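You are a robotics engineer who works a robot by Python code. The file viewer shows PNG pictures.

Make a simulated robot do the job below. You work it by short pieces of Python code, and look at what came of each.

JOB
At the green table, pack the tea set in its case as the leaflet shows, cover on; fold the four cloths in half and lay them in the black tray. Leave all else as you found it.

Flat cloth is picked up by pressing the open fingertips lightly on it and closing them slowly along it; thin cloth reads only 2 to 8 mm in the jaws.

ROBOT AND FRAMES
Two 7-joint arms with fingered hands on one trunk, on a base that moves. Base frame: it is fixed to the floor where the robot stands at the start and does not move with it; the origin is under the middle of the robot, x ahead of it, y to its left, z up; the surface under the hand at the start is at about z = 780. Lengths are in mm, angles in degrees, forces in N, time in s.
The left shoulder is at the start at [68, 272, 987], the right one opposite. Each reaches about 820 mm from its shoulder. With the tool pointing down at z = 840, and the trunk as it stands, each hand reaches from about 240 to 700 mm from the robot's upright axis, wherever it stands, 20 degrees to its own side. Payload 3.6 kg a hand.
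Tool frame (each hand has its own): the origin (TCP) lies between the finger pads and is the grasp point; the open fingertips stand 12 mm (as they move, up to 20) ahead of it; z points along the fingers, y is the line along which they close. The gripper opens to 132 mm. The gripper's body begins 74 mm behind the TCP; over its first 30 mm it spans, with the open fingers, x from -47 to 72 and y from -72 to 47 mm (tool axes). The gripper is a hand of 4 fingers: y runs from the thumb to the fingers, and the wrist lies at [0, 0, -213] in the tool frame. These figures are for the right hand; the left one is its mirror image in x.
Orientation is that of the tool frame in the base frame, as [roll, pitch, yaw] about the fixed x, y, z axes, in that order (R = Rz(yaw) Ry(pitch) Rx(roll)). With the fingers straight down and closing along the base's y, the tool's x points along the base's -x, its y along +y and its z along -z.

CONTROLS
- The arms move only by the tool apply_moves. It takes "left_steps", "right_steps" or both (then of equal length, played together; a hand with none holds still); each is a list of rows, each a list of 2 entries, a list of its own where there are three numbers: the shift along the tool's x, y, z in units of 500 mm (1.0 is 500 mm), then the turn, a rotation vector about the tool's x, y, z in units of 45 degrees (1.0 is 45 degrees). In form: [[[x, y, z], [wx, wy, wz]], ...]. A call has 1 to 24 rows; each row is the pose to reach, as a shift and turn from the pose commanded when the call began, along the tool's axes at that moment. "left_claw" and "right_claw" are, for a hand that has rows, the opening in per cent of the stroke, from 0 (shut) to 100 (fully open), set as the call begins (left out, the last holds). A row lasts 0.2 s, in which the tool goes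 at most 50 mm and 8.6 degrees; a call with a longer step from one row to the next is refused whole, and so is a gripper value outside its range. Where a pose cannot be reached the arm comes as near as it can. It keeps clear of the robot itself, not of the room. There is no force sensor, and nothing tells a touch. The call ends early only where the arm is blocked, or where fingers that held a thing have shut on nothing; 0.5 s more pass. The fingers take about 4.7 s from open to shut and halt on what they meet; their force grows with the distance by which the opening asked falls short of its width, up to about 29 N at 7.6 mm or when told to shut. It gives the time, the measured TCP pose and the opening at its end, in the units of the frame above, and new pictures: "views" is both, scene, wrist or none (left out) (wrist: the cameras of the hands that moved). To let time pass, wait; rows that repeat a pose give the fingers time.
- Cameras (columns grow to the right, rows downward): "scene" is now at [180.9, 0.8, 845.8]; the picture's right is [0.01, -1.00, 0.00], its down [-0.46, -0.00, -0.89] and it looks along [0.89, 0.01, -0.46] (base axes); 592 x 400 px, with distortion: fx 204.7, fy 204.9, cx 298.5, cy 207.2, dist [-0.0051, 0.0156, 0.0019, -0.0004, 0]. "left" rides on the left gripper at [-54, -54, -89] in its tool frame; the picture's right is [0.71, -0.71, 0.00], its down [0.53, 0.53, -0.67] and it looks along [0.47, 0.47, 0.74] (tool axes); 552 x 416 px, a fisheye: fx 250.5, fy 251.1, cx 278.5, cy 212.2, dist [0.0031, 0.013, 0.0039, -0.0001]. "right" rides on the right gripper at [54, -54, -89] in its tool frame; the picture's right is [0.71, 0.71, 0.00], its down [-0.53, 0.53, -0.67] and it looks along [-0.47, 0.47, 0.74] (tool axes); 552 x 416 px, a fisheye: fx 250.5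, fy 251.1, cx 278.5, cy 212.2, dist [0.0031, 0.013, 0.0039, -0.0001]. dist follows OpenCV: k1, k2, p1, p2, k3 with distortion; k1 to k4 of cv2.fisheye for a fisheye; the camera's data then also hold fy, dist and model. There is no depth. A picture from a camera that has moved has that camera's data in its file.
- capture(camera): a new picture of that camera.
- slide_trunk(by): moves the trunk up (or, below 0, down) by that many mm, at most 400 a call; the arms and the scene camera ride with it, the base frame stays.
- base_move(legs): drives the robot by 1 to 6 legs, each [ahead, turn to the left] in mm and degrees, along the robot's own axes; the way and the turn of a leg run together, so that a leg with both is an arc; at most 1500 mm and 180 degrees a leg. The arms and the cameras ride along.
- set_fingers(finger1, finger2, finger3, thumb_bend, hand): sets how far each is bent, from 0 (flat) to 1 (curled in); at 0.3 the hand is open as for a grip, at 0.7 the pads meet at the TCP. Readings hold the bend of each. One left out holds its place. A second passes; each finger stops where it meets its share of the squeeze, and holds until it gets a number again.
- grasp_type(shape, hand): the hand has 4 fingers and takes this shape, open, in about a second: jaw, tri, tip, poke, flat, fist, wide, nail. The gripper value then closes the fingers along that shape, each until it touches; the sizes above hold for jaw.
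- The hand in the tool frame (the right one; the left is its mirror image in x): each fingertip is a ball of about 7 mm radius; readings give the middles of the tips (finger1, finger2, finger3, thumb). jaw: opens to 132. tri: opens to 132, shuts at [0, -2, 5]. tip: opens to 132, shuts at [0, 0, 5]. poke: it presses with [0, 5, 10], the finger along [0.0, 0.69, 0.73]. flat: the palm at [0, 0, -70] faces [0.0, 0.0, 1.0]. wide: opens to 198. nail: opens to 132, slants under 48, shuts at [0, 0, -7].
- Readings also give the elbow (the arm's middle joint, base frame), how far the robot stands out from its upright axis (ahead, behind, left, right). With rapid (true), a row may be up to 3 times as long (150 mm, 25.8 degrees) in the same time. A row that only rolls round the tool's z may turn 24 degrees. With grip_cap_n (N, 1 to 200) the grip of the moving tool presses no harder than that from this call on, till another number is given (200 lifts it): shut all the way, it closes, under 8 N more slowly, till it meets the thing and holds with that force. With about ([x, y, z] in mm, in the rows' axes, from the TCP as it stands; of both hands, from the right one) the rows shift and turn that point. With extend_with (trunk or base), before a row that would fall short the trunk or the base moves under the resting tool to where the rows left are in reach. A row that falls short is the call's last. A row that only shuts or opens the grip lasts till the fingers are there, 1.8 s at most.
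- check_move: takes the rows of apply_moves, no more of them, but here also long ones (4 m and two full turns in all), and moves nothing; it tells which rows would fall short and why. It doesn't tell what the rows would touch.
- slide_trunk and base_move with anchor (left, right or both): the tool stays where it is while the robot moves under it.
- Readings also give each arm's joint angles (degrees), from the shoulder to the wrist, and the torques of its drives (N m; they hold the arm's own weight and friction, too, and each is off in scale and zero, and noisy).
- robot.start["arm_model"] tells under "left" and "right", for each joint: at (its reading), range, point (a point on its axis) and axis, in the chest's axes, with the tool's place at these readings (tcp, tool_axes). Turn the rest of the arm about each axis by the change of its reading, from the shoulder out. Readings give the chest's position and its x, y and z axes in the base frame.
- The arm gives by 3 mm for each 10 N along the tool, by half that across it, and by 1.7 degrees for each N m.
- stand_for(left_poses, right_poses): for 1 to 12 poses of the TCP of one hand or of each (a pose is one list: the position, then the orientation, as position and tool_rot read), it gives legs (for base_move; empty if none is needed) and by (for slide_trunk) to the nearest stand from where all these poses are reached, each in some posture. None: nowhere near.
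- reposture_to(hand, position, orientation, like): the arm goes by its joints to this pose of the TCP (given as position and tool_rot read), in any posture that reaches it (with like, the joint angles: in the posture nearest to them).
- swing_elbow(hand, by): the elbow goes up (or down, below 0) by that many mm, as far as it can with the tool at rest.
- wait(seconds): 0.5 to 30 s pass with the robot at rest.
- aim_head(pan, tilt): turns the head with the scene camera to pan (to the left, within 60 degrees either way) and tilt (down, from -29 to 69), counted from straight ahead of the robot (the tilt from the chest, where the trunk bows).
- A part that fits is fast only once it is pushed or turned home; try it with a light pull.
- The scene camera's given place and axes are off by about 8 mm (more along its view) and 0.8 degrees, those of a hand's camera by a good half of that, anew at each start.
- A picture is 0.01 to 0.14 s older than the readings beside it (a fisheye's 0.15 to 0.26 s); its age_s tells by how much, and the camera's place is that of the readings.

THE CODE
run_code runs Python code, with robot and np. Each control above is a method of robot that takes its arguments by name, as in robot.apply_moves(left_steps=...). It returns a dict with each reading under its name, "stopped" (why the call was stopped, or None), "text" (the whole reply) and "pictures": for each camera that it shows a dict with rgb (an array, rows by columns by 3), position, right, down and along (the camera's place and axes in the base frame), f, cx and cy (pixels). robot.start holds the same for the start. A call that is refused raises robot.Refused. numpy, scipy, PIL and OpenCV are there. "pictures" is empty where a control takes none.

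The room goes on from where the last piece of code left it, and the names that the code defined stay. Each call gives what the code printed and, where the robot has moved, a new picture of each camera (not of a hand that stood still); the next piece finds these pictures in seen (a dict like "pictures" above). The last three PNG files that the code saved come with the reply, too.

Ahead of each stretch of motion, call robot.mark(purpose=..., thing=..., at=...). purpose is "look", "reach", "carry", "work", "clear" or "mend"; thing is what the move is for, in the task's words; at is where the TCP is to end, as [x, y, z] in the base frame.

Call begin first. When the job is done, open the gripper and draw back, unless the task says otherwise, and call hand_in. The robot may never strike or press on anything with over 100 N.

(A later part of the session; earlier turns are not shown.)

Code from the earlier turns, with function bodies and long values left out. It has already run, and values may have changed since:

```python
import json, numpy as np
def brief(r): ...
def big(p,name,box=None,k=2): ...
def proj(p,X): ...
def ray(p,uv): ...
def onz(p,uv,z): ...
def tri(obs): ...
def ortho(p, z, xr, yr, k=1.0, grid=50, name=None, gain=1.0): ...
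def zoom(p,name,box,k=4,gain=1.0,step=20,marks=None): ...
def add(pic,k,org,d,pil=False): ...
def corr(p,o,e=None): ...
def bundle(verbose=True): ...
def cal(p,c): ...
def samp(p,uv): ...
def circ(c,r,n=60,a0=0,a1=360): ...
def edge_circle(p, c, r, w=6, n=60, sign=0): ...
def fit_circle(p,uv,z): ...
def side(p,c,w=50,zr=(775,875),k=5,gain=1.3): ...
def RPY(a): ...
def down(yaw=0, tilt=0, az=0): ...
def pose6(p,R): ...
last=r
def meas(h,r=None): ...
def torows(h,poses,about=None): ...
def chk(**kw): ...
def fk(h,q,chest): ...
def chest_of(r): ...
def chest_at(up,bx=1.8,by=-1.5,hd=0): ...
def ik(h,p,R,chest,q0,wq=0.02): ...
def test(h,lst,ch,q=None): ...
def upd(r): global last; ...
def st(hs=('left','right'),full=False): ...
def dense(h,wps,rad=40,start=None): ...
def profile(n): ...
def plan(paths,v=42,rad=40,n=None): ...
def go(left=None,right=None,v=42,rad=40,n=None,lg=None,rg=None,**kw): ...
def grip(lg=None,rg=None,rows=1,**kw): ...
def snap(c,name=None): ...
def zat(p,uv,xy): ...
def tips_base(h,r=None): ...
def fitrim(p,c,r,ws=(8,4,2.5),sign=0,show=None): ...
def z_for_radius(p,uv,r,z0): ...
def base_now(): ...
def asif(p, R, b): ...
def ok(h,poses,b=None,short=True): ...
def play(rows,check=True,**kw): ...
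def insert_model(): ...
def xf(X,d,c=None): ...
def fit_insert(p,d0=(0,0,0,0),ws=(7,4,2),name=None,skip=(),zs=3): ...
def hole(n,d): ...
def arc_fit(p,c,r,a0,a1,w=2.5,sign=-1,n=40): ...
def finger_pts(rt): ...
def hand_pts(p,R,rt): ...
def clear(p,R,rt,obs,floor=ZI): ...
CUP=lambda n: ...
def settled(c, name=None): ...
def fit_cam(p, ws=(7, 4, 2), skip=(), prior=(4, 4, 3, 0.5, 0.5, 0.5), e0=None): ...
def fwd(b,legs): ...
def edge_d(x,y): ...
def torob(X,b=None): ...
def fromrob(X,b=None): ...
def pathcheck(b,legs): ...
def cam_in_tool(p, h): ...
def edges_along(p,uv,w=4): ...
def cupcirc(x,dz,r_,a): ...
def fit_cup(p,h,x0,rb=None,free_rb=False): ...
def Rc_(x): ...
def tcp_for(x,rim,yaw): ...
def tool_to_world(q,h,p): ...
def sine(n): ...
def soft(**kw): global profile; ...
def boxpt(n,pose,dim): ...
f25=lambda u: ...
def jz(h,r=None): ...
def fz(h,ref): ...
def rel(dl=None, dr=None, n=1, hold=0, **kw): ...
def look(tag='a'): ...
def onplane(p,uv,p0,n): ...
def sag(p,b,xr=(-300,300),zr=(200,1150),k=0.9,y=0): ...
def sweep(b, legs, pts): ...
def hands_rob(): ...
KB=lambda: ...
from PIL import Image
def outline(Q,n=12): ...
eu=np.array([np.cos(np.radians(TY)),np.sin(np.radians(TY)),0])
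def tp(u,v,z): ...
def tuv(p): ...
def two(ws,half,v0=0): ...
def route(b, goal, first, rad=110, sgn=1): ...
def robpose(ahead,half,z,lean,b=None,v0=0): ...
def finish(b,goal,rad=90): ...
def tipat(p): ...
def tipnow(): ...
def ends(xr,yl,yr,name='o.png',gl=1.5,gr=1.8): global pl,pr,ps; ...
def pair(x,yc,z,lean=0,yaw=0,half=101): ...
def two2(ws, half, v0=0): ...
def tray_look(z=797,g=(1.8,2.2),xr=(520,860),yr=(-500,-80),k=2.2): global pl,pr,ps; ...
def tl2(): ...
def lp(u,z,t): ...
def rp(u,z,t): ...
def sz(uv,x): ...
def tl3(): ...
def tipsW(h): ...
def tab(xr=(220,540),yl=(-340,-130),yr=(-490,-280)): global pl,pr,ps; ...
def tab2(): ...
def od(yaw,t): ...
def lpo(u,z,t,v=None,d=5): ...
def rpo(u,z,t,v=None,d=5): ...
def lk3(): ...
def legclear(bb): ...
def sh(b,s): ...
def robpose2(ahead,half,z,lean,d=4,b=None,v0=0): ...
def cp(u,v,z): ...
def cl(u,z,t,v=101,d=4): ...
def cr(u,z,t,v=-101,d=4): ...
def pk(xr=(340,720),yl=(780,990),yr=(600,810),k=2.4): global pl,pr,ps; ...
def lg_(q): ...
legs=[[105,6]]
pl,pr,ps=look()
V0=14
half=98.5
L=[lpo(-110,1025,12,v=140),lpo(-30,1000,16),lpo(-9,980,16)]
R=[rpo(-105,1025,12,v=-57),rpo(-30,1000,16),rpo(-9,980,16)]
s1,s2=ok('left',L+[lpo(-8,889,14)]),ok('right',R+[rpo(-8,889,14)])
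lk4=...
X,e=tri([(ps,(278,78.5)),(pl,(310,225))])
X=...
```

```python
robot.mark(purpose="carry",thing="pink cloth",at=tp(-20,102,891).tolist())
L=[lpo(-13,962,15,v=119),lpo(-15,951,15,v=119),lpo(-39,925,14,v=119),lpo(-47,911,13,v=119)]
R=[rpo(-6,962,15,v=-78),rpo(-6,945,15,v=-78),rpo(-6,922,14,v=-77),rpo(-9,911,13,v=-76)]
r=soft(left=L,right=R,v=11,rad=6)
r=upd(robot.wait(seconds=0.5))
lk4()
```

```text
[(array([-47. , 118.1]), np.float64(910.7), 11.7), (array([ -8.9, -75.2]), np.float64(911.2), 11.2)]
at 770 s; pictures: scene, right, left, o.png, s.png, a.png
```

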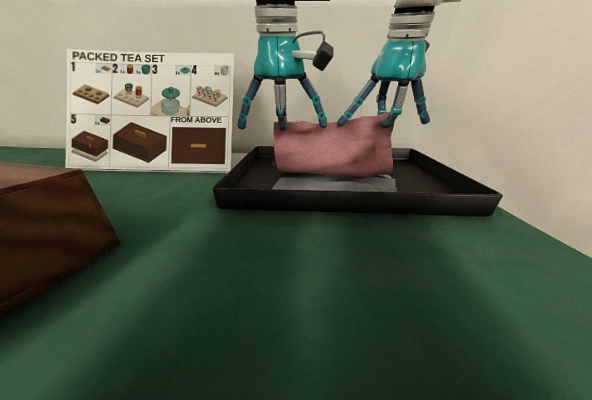

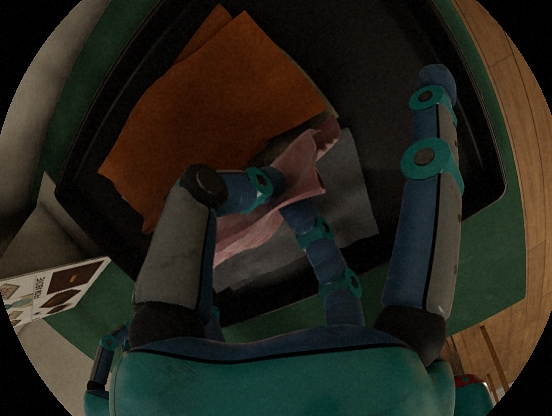

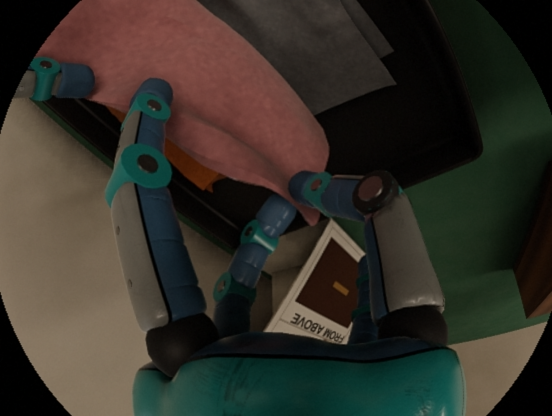

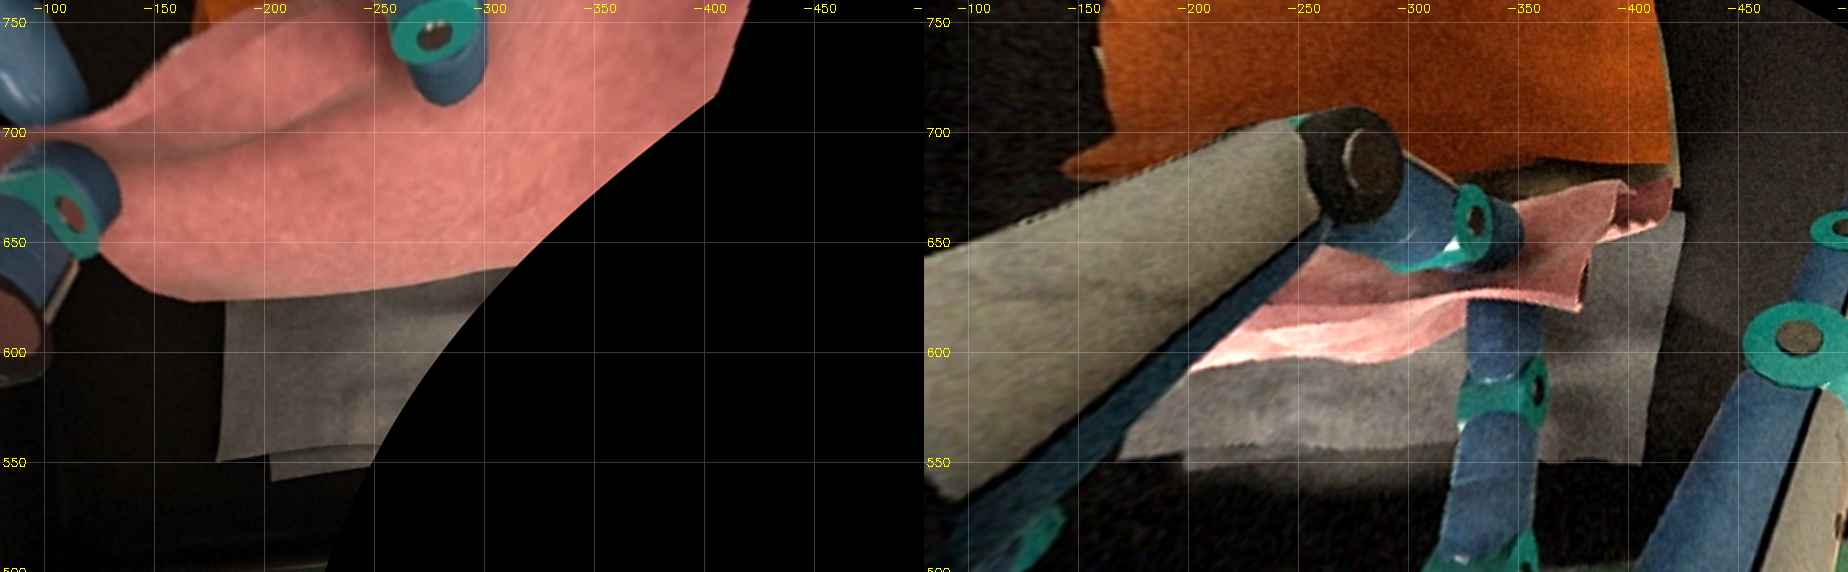

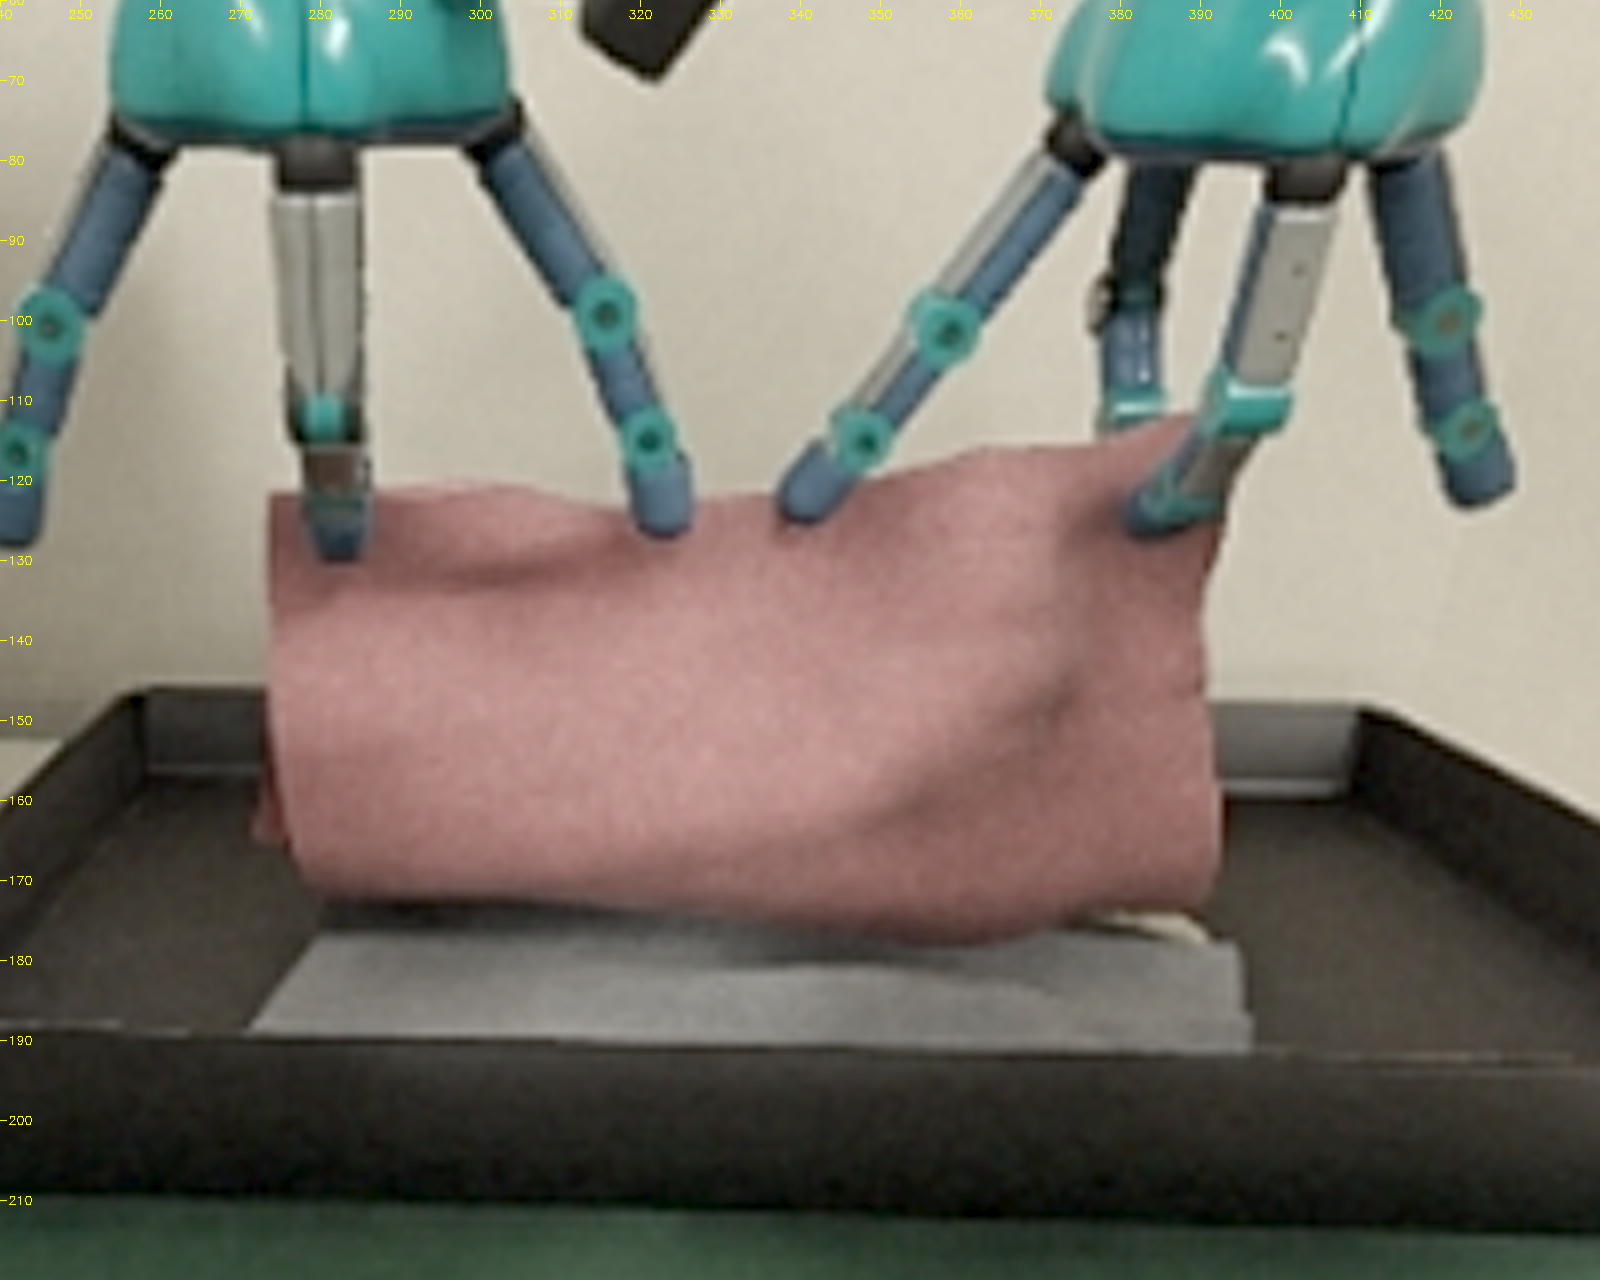

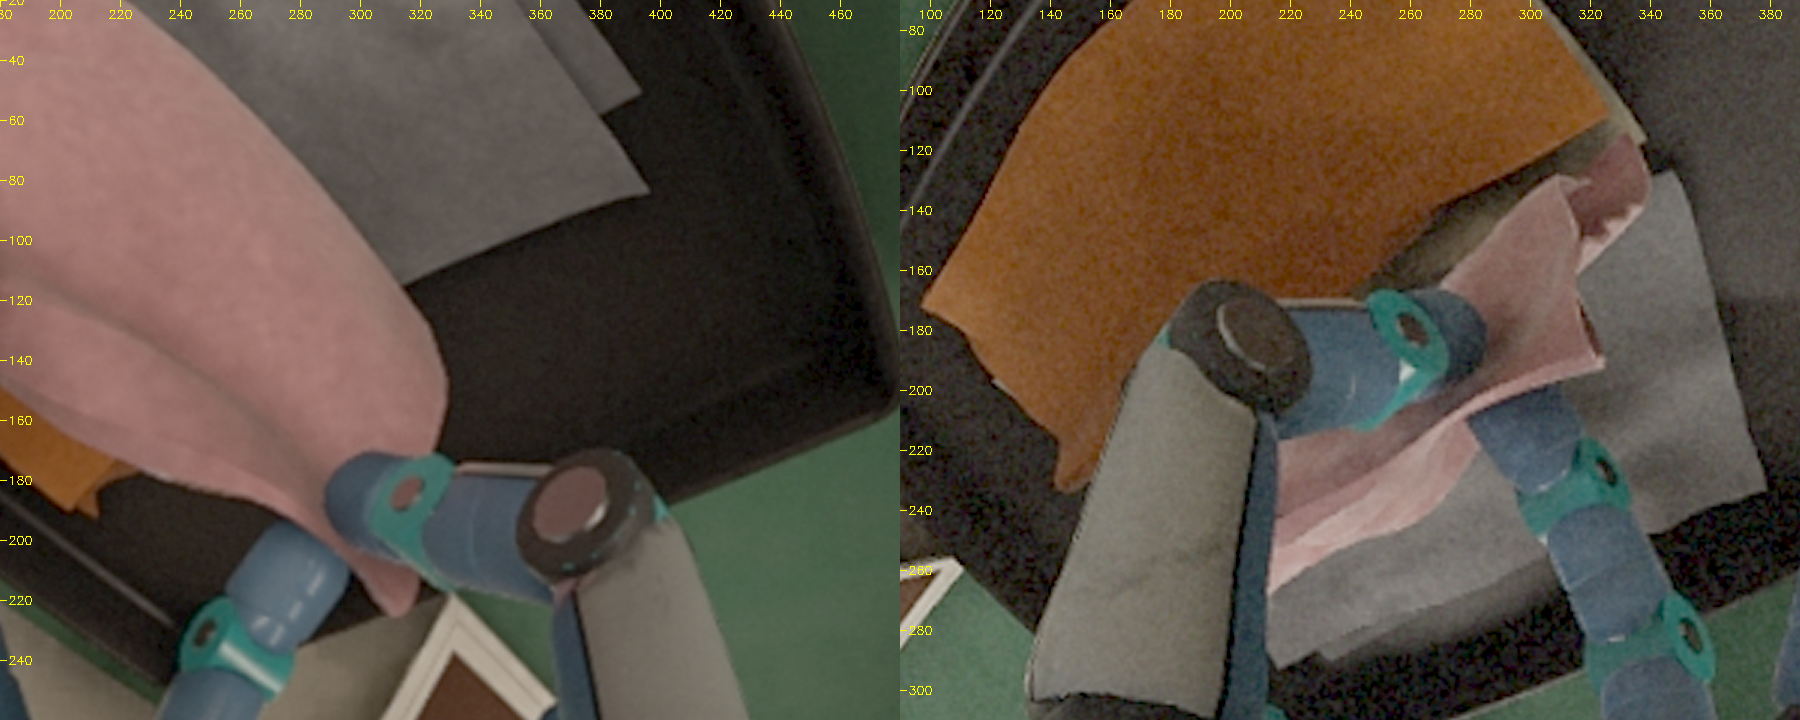

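```python
L=[lpo(-30,904,13,v=111),lpo(-7,893,14,v=103)]
R=[rpo(-8,910,13,v=-84),rpo(-7,907,14,v=-93)]
print(ok('left',L),ok('right',R))
r=soft(left=L,right=R,v=10,rad=6)
r=upd(robot.wait(seconds=0.5))
lk4()
```

```text
every row is in reach every row is in reach
[(array([ -7.3, 102.9]), np.float64(892.7), 11.7), (array([ -7.2, -93.8]), np.float64(906.9), 11.2)]
at 773 s; pictures: scene, right, left, o.png, s.png, a.png
```

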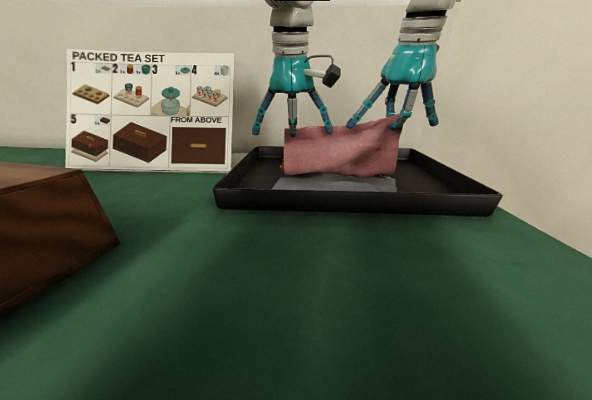

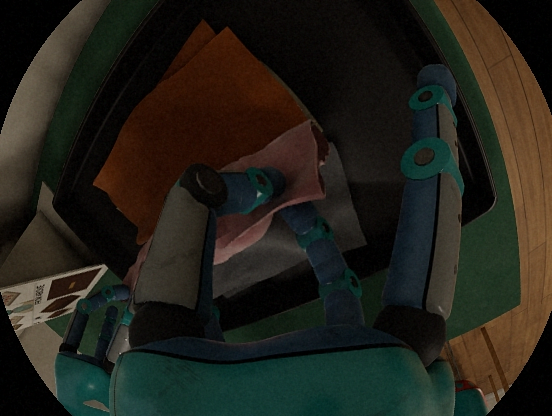

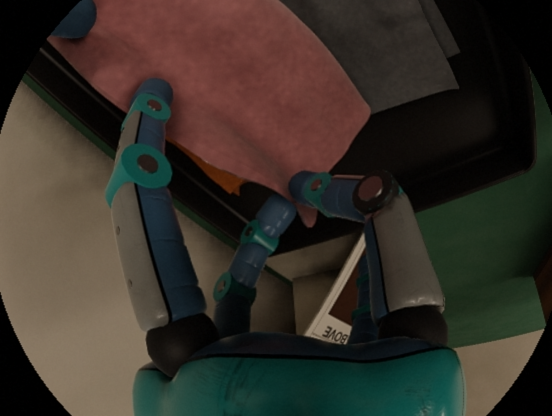

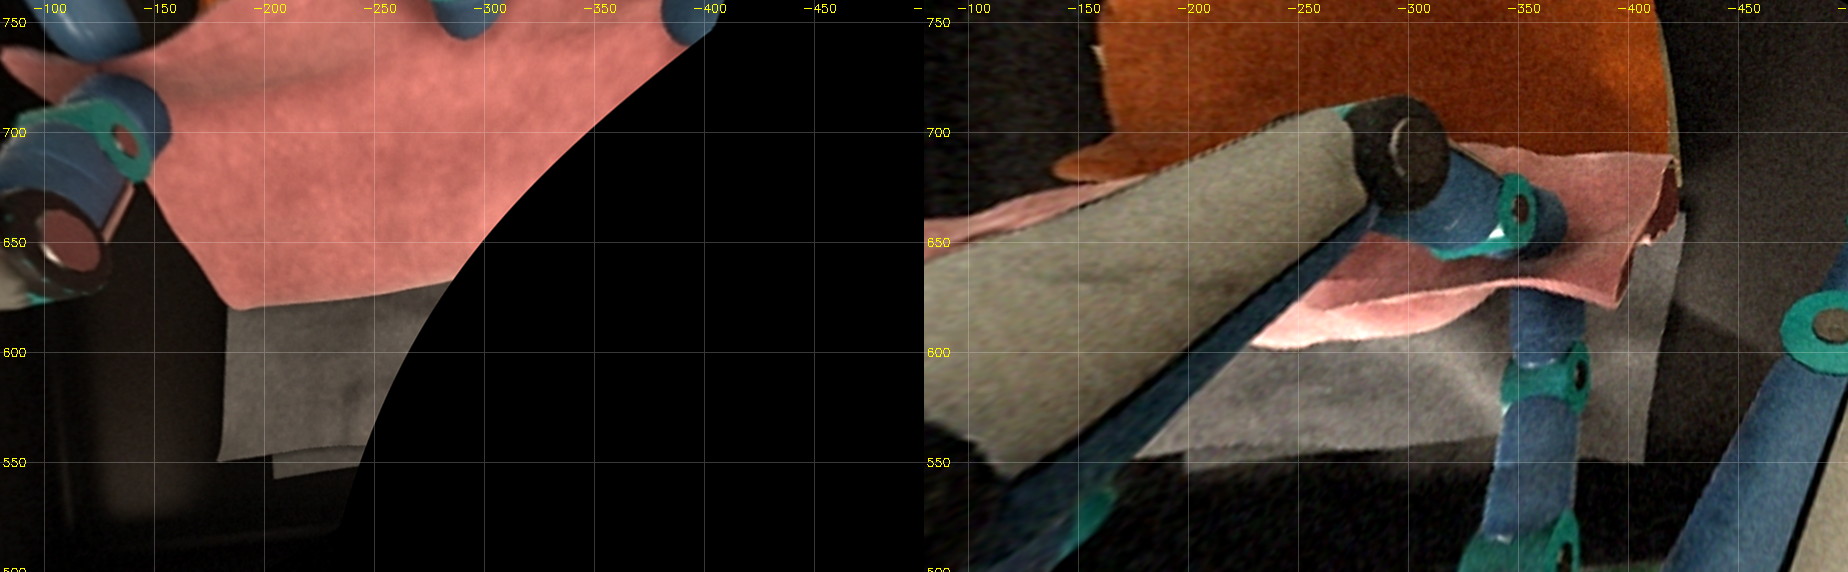

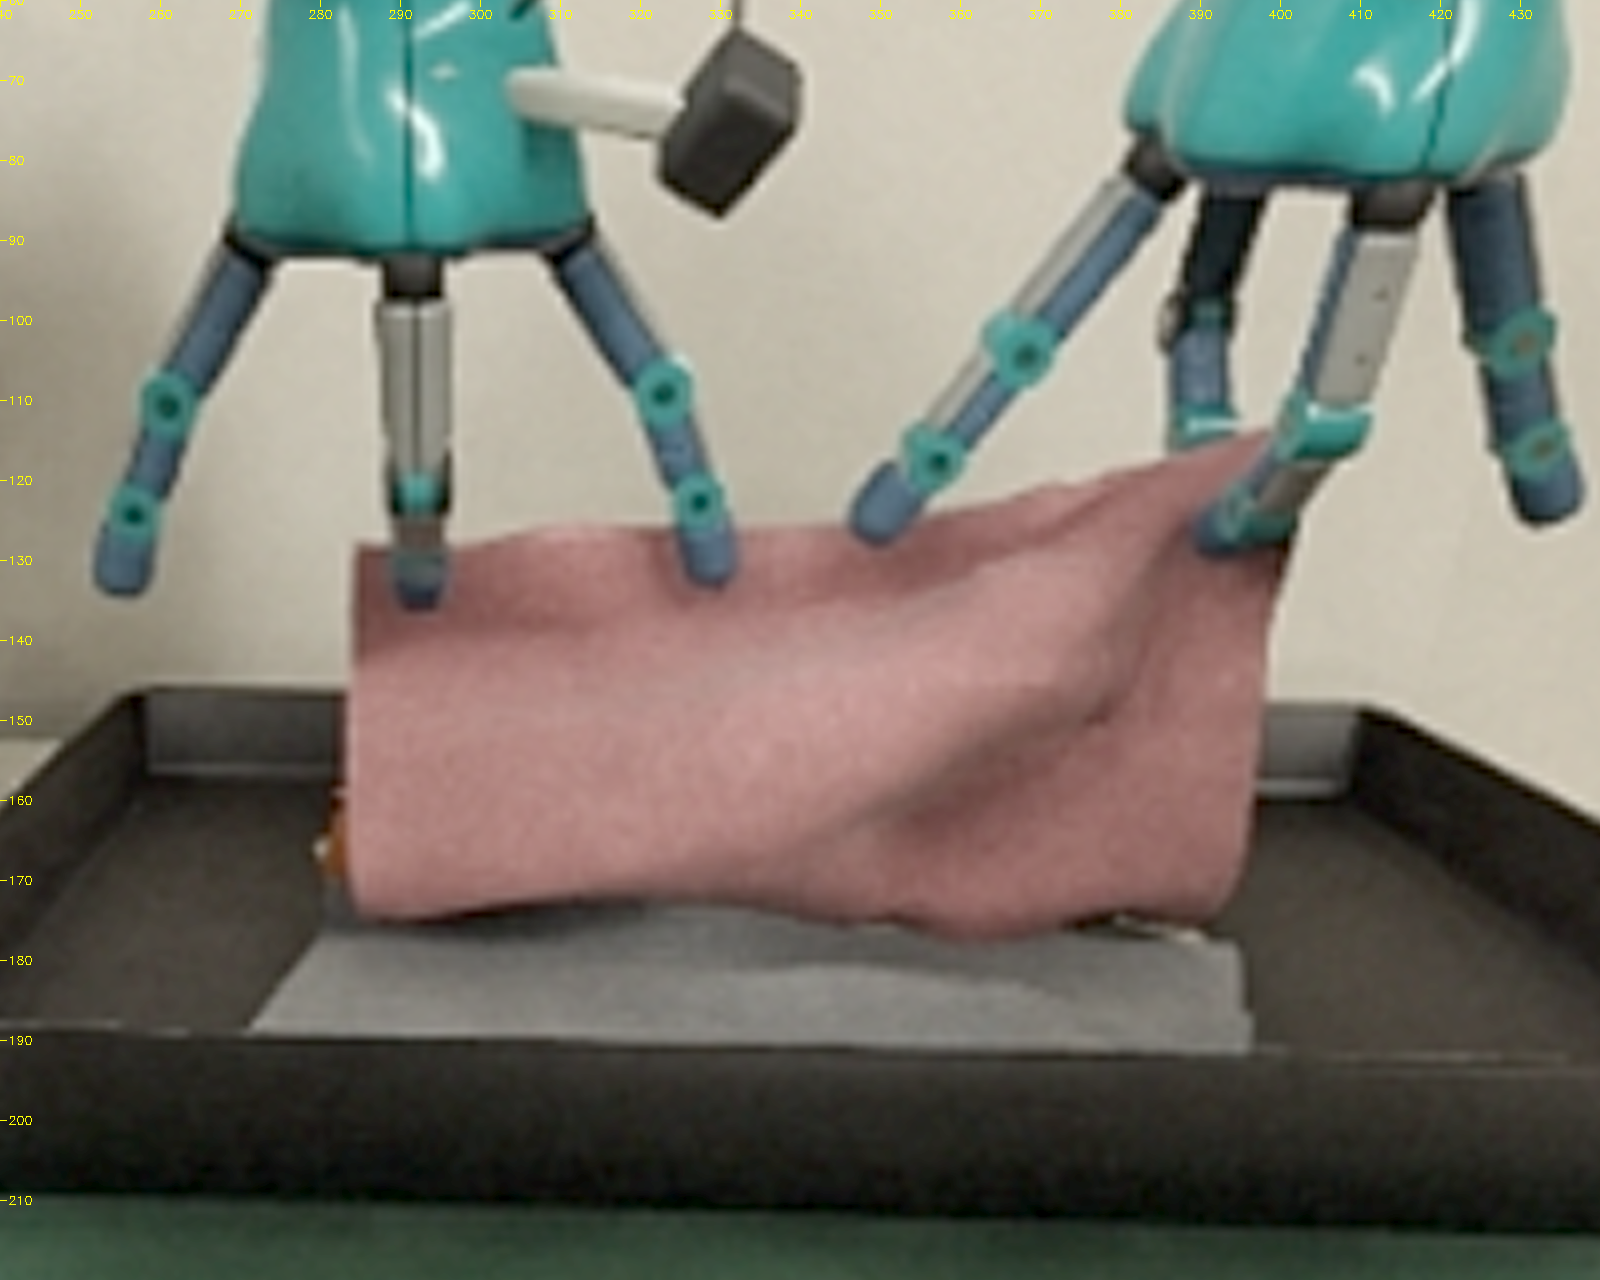

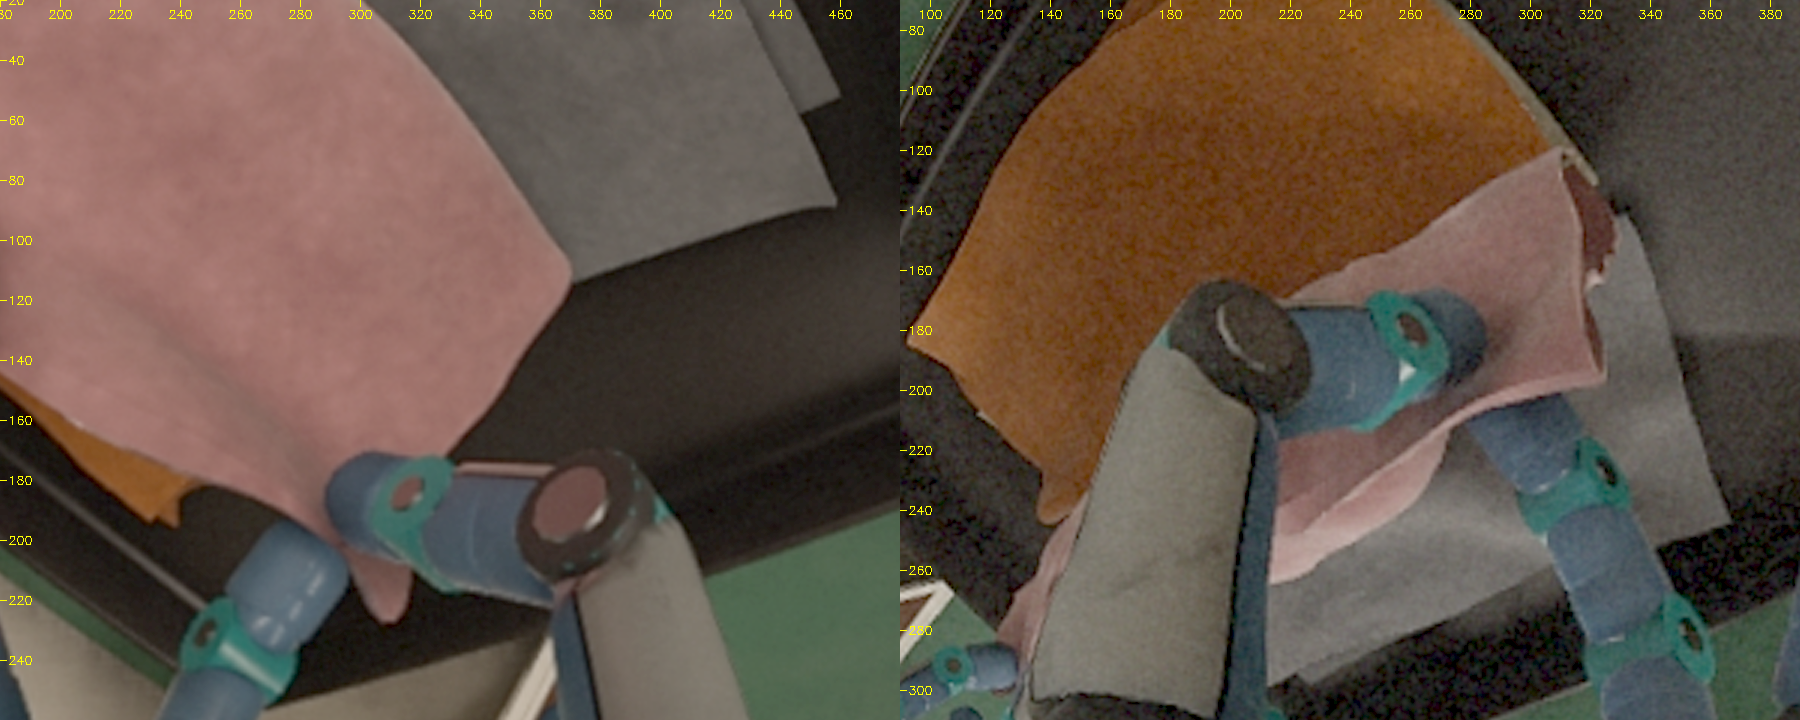

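```python
ims=[snap('right') for _ in range(4)]
pm=dict(ims[0]); pm['rgb']=np.mean([i['rgb'] for i in ims],0).astype(np.uint8)
mk=[proj(pm,tp(u,128,811)) for u in (-10,0,10,20)]+[proj(pm,tp(-7,120,z)) for z in (895,)]
zoom(pm,'a.png',(100,200,200,300),9,2.0,step=10,marks=np.array(mk))
print(np.round(mk),pm['position'])
```

```text
[[162. 254.]
 [156. 249.]
 [150. 243.]
 [145. 238.]
 [127. 300.]] [ 716.45768309 -447.23167452 1006.84518499]
at 773 s; pictures: a.png
```

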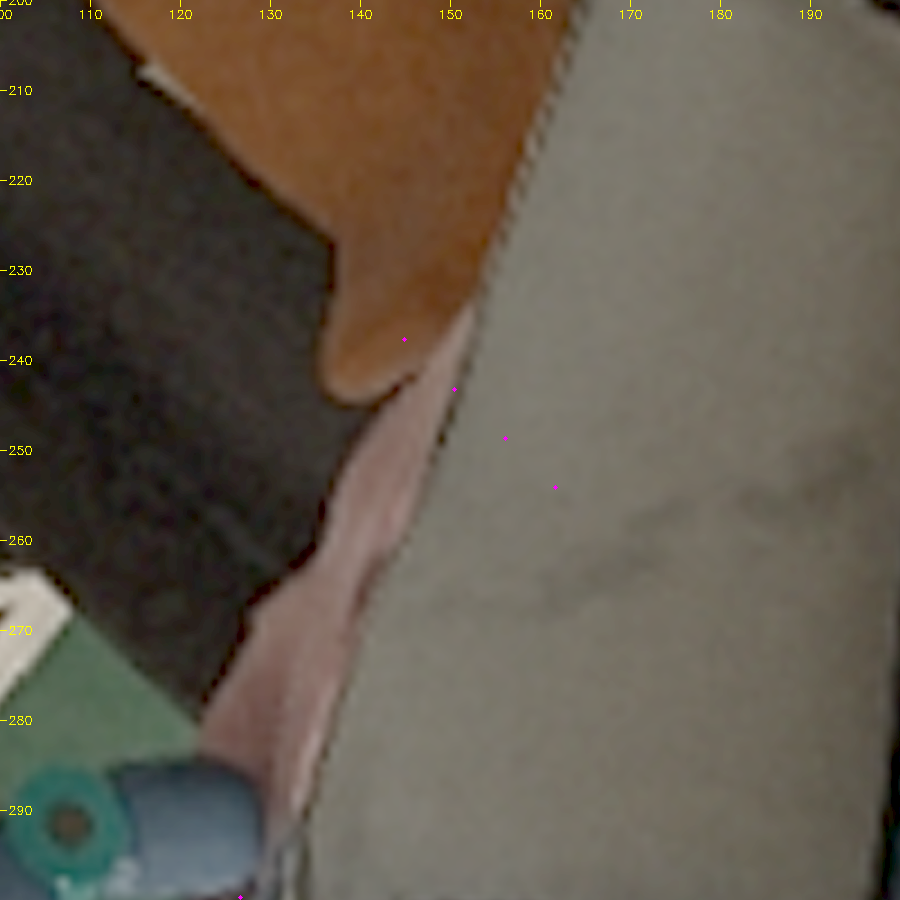

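```python
robot.mark(purpose="carry",thing="pink cloth",at=tp(-72,103,826).tolist())
L=[lpo(-14,886,13,v=103),lpo(-42,858,11,v=103),lpo(-72,827,9,v=103)]
R=[rpo(-14,899,13,v=-93),rpo(-50,862,11,v=-93),rpo(-89,823,9,v=-93)]
print(ok('left',L),ok('right',R))
r=soft(left=L,right=R,v=12,rad=6)
r=upd(robot.wait(seconds=0.5))
lk4()
```

```text
every row is in reach every row is in reach
[(array([-71.6, 103.7]), np.float64(827.2), 11.7), (array([-89. , -92.9]), np.float64(823.2), 11.2)]
at 776 s; pictures: scene, right, left, o.png, s.png, a.png
```

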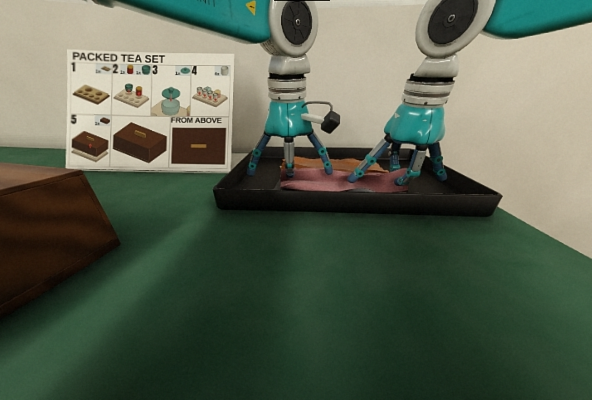

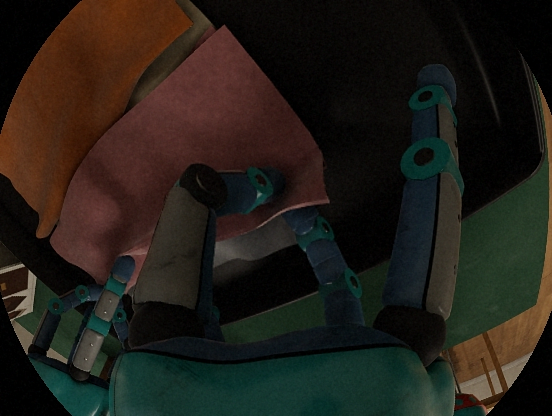

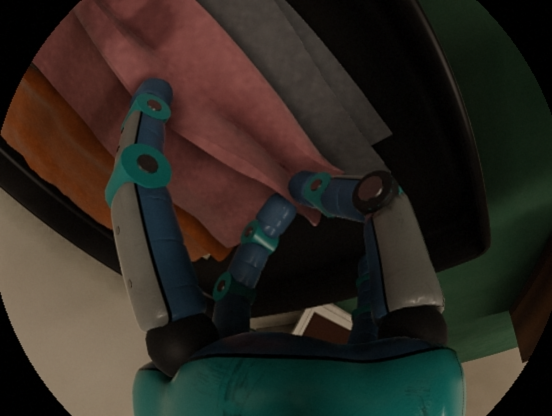

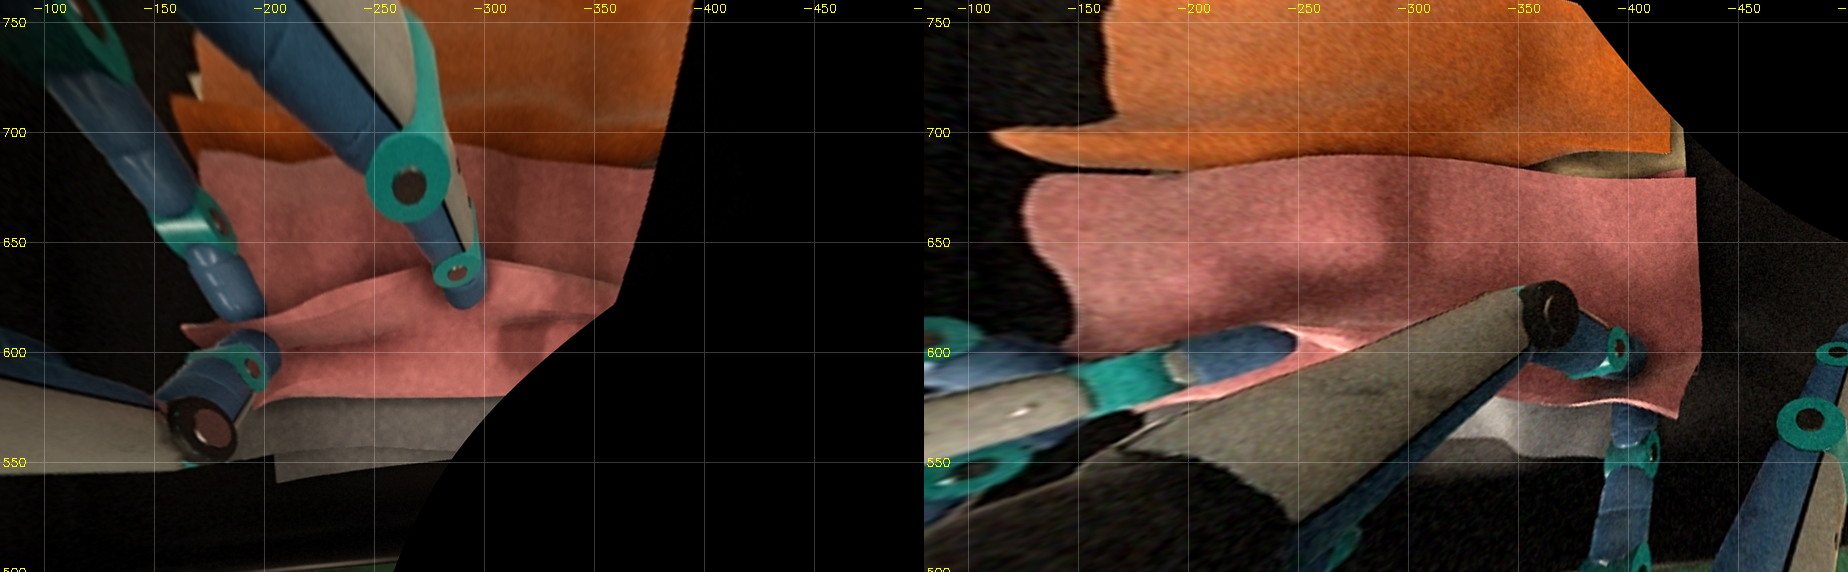

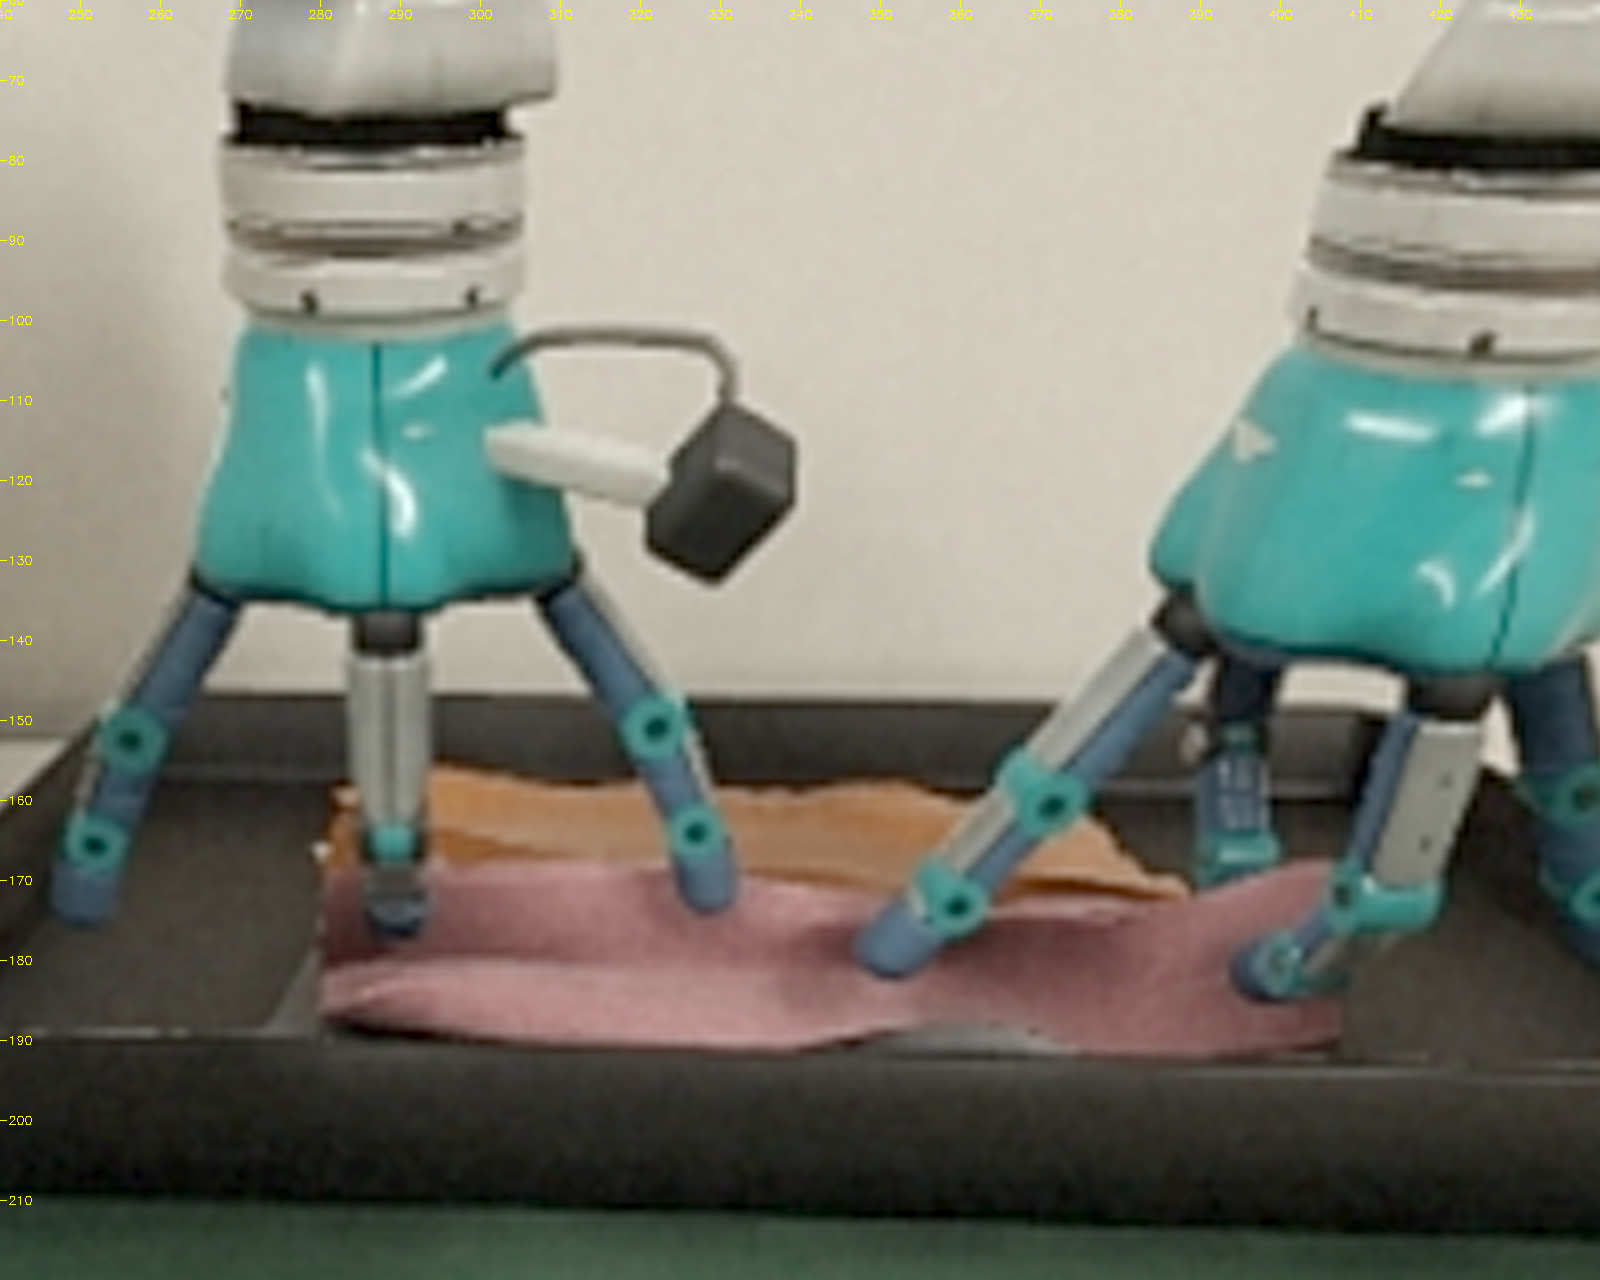

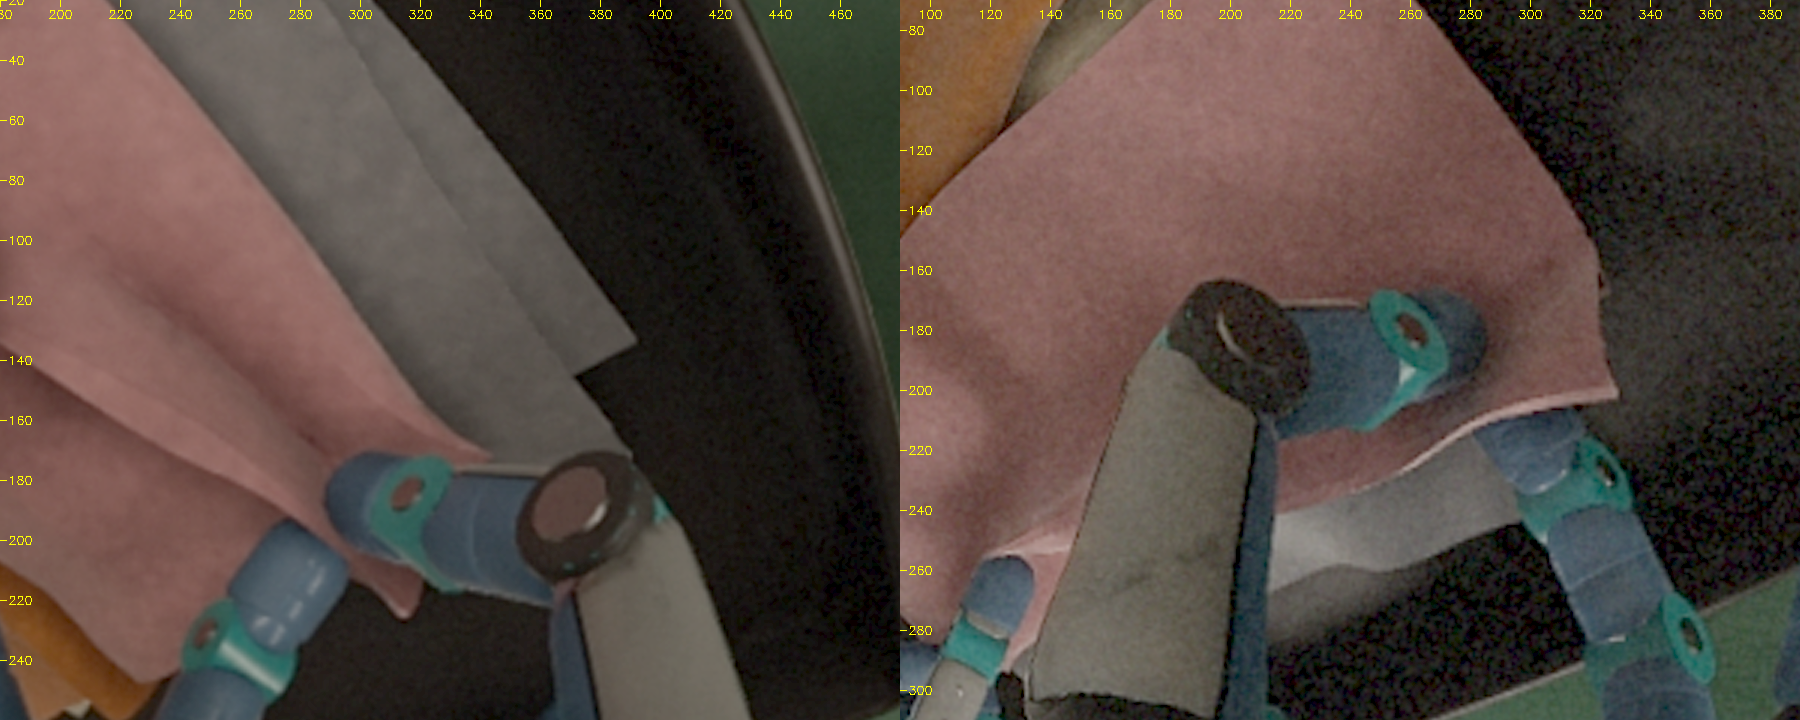

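```python
r=soft(left=[lpo(-78,818,7,v=103)],right=[rpo(-95,815,7,v=-93)],v=8)
robot.mark(purpose="clear",thing="pink cloth",at=tp(-110,125,910).tolist())
r=grip(24,24,grip_cap_n=30)
st(full=True); print(tipsW('left'),tipsW('right'))
L=[lpo(-88,822,4,v=104),lpo(-104,828,2,v=105),lpo(-108,850,2,v=108),lpo(-100,905,4,v=122)]
R=[rpo(-102,821,4,v=-94),rpo(-114,830,2,v=-95),rpo(-116,850,2,v=-98),rpo(-100,905,4,v=-108)]
print(ok('left',L),ok('right',R))
r=soft(left=L,right=R,v=14,rad=6)
r=upd(robot.wait(seconds=0.5))
lk4()
tray_look(xr=(500,860),k=2.2); zoom(ps,'s.png',(240,100,440,220),9,1.5,step=10)
```

```text
left [589.2, -215.9, 818.3] [172.8, 0.5, 100.1] gap 23.9 q [92.0, 19.0, -80.0, 62.0, -94.0, 79.0, -116.0] elbow [367.0, -8.0, 1067.0]
   tips [[-95.7, 0.4, -9.7], [0.5, 19.4, 4.7], [94.5, 0.3, -7.4], [-0.5, -18.2, 4.5]] bend [0.05, 0.63, 0.06, 0.63] tau [16.48, 4.28, 4.86, -0.12, -0.01, -0.02, 0.04]
right [589.0, -411.7, 815.0] [-173.0, -0.6, -80.1] gap 24.6 q [80.0, 46.0, -73.0, 90.0, 80.0, -82.0, -122.0] elbow [424.0, -668.0, 1053.0]
   tips [[96.5, -0.3, -9.1], [0.2, 18.4, 5.3], [-91.9, 0.2, -4.5], [-0.6, -19.2, 4.8]] bend [0.05, 0.63, 0.09, 0.62] tau [14.07, 5.01, 6.3, 0.33, -0.03, 0.06, 0.05]
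t 778.6 base [35.8, -306.9, 7.5] chest [50.2, -304.3, 1059.7] out [610.0, 260.0, 350.0, 480.0]
[[605.2, -310.2, 828.8], [608.6, -211.9, 816.1], [572.0, -122.9, 824.9], [572.1, -219.5, 811.6]] [[604.8, -506.8, 825.1], [571.7, -415.0, 807.5], [572.5, -321.3, 818.5], [608.3, -407.8, 812.6]]
every row is in reach every row is in reach
[(array([-99.3, 122.2]), np.float64(905.0), 23.9), (array([-100.1, -108.7]), np.float64(904.6), 24.6)]
at 782 s; pictures: scene, right, left, a.png, o.png, s.png
```

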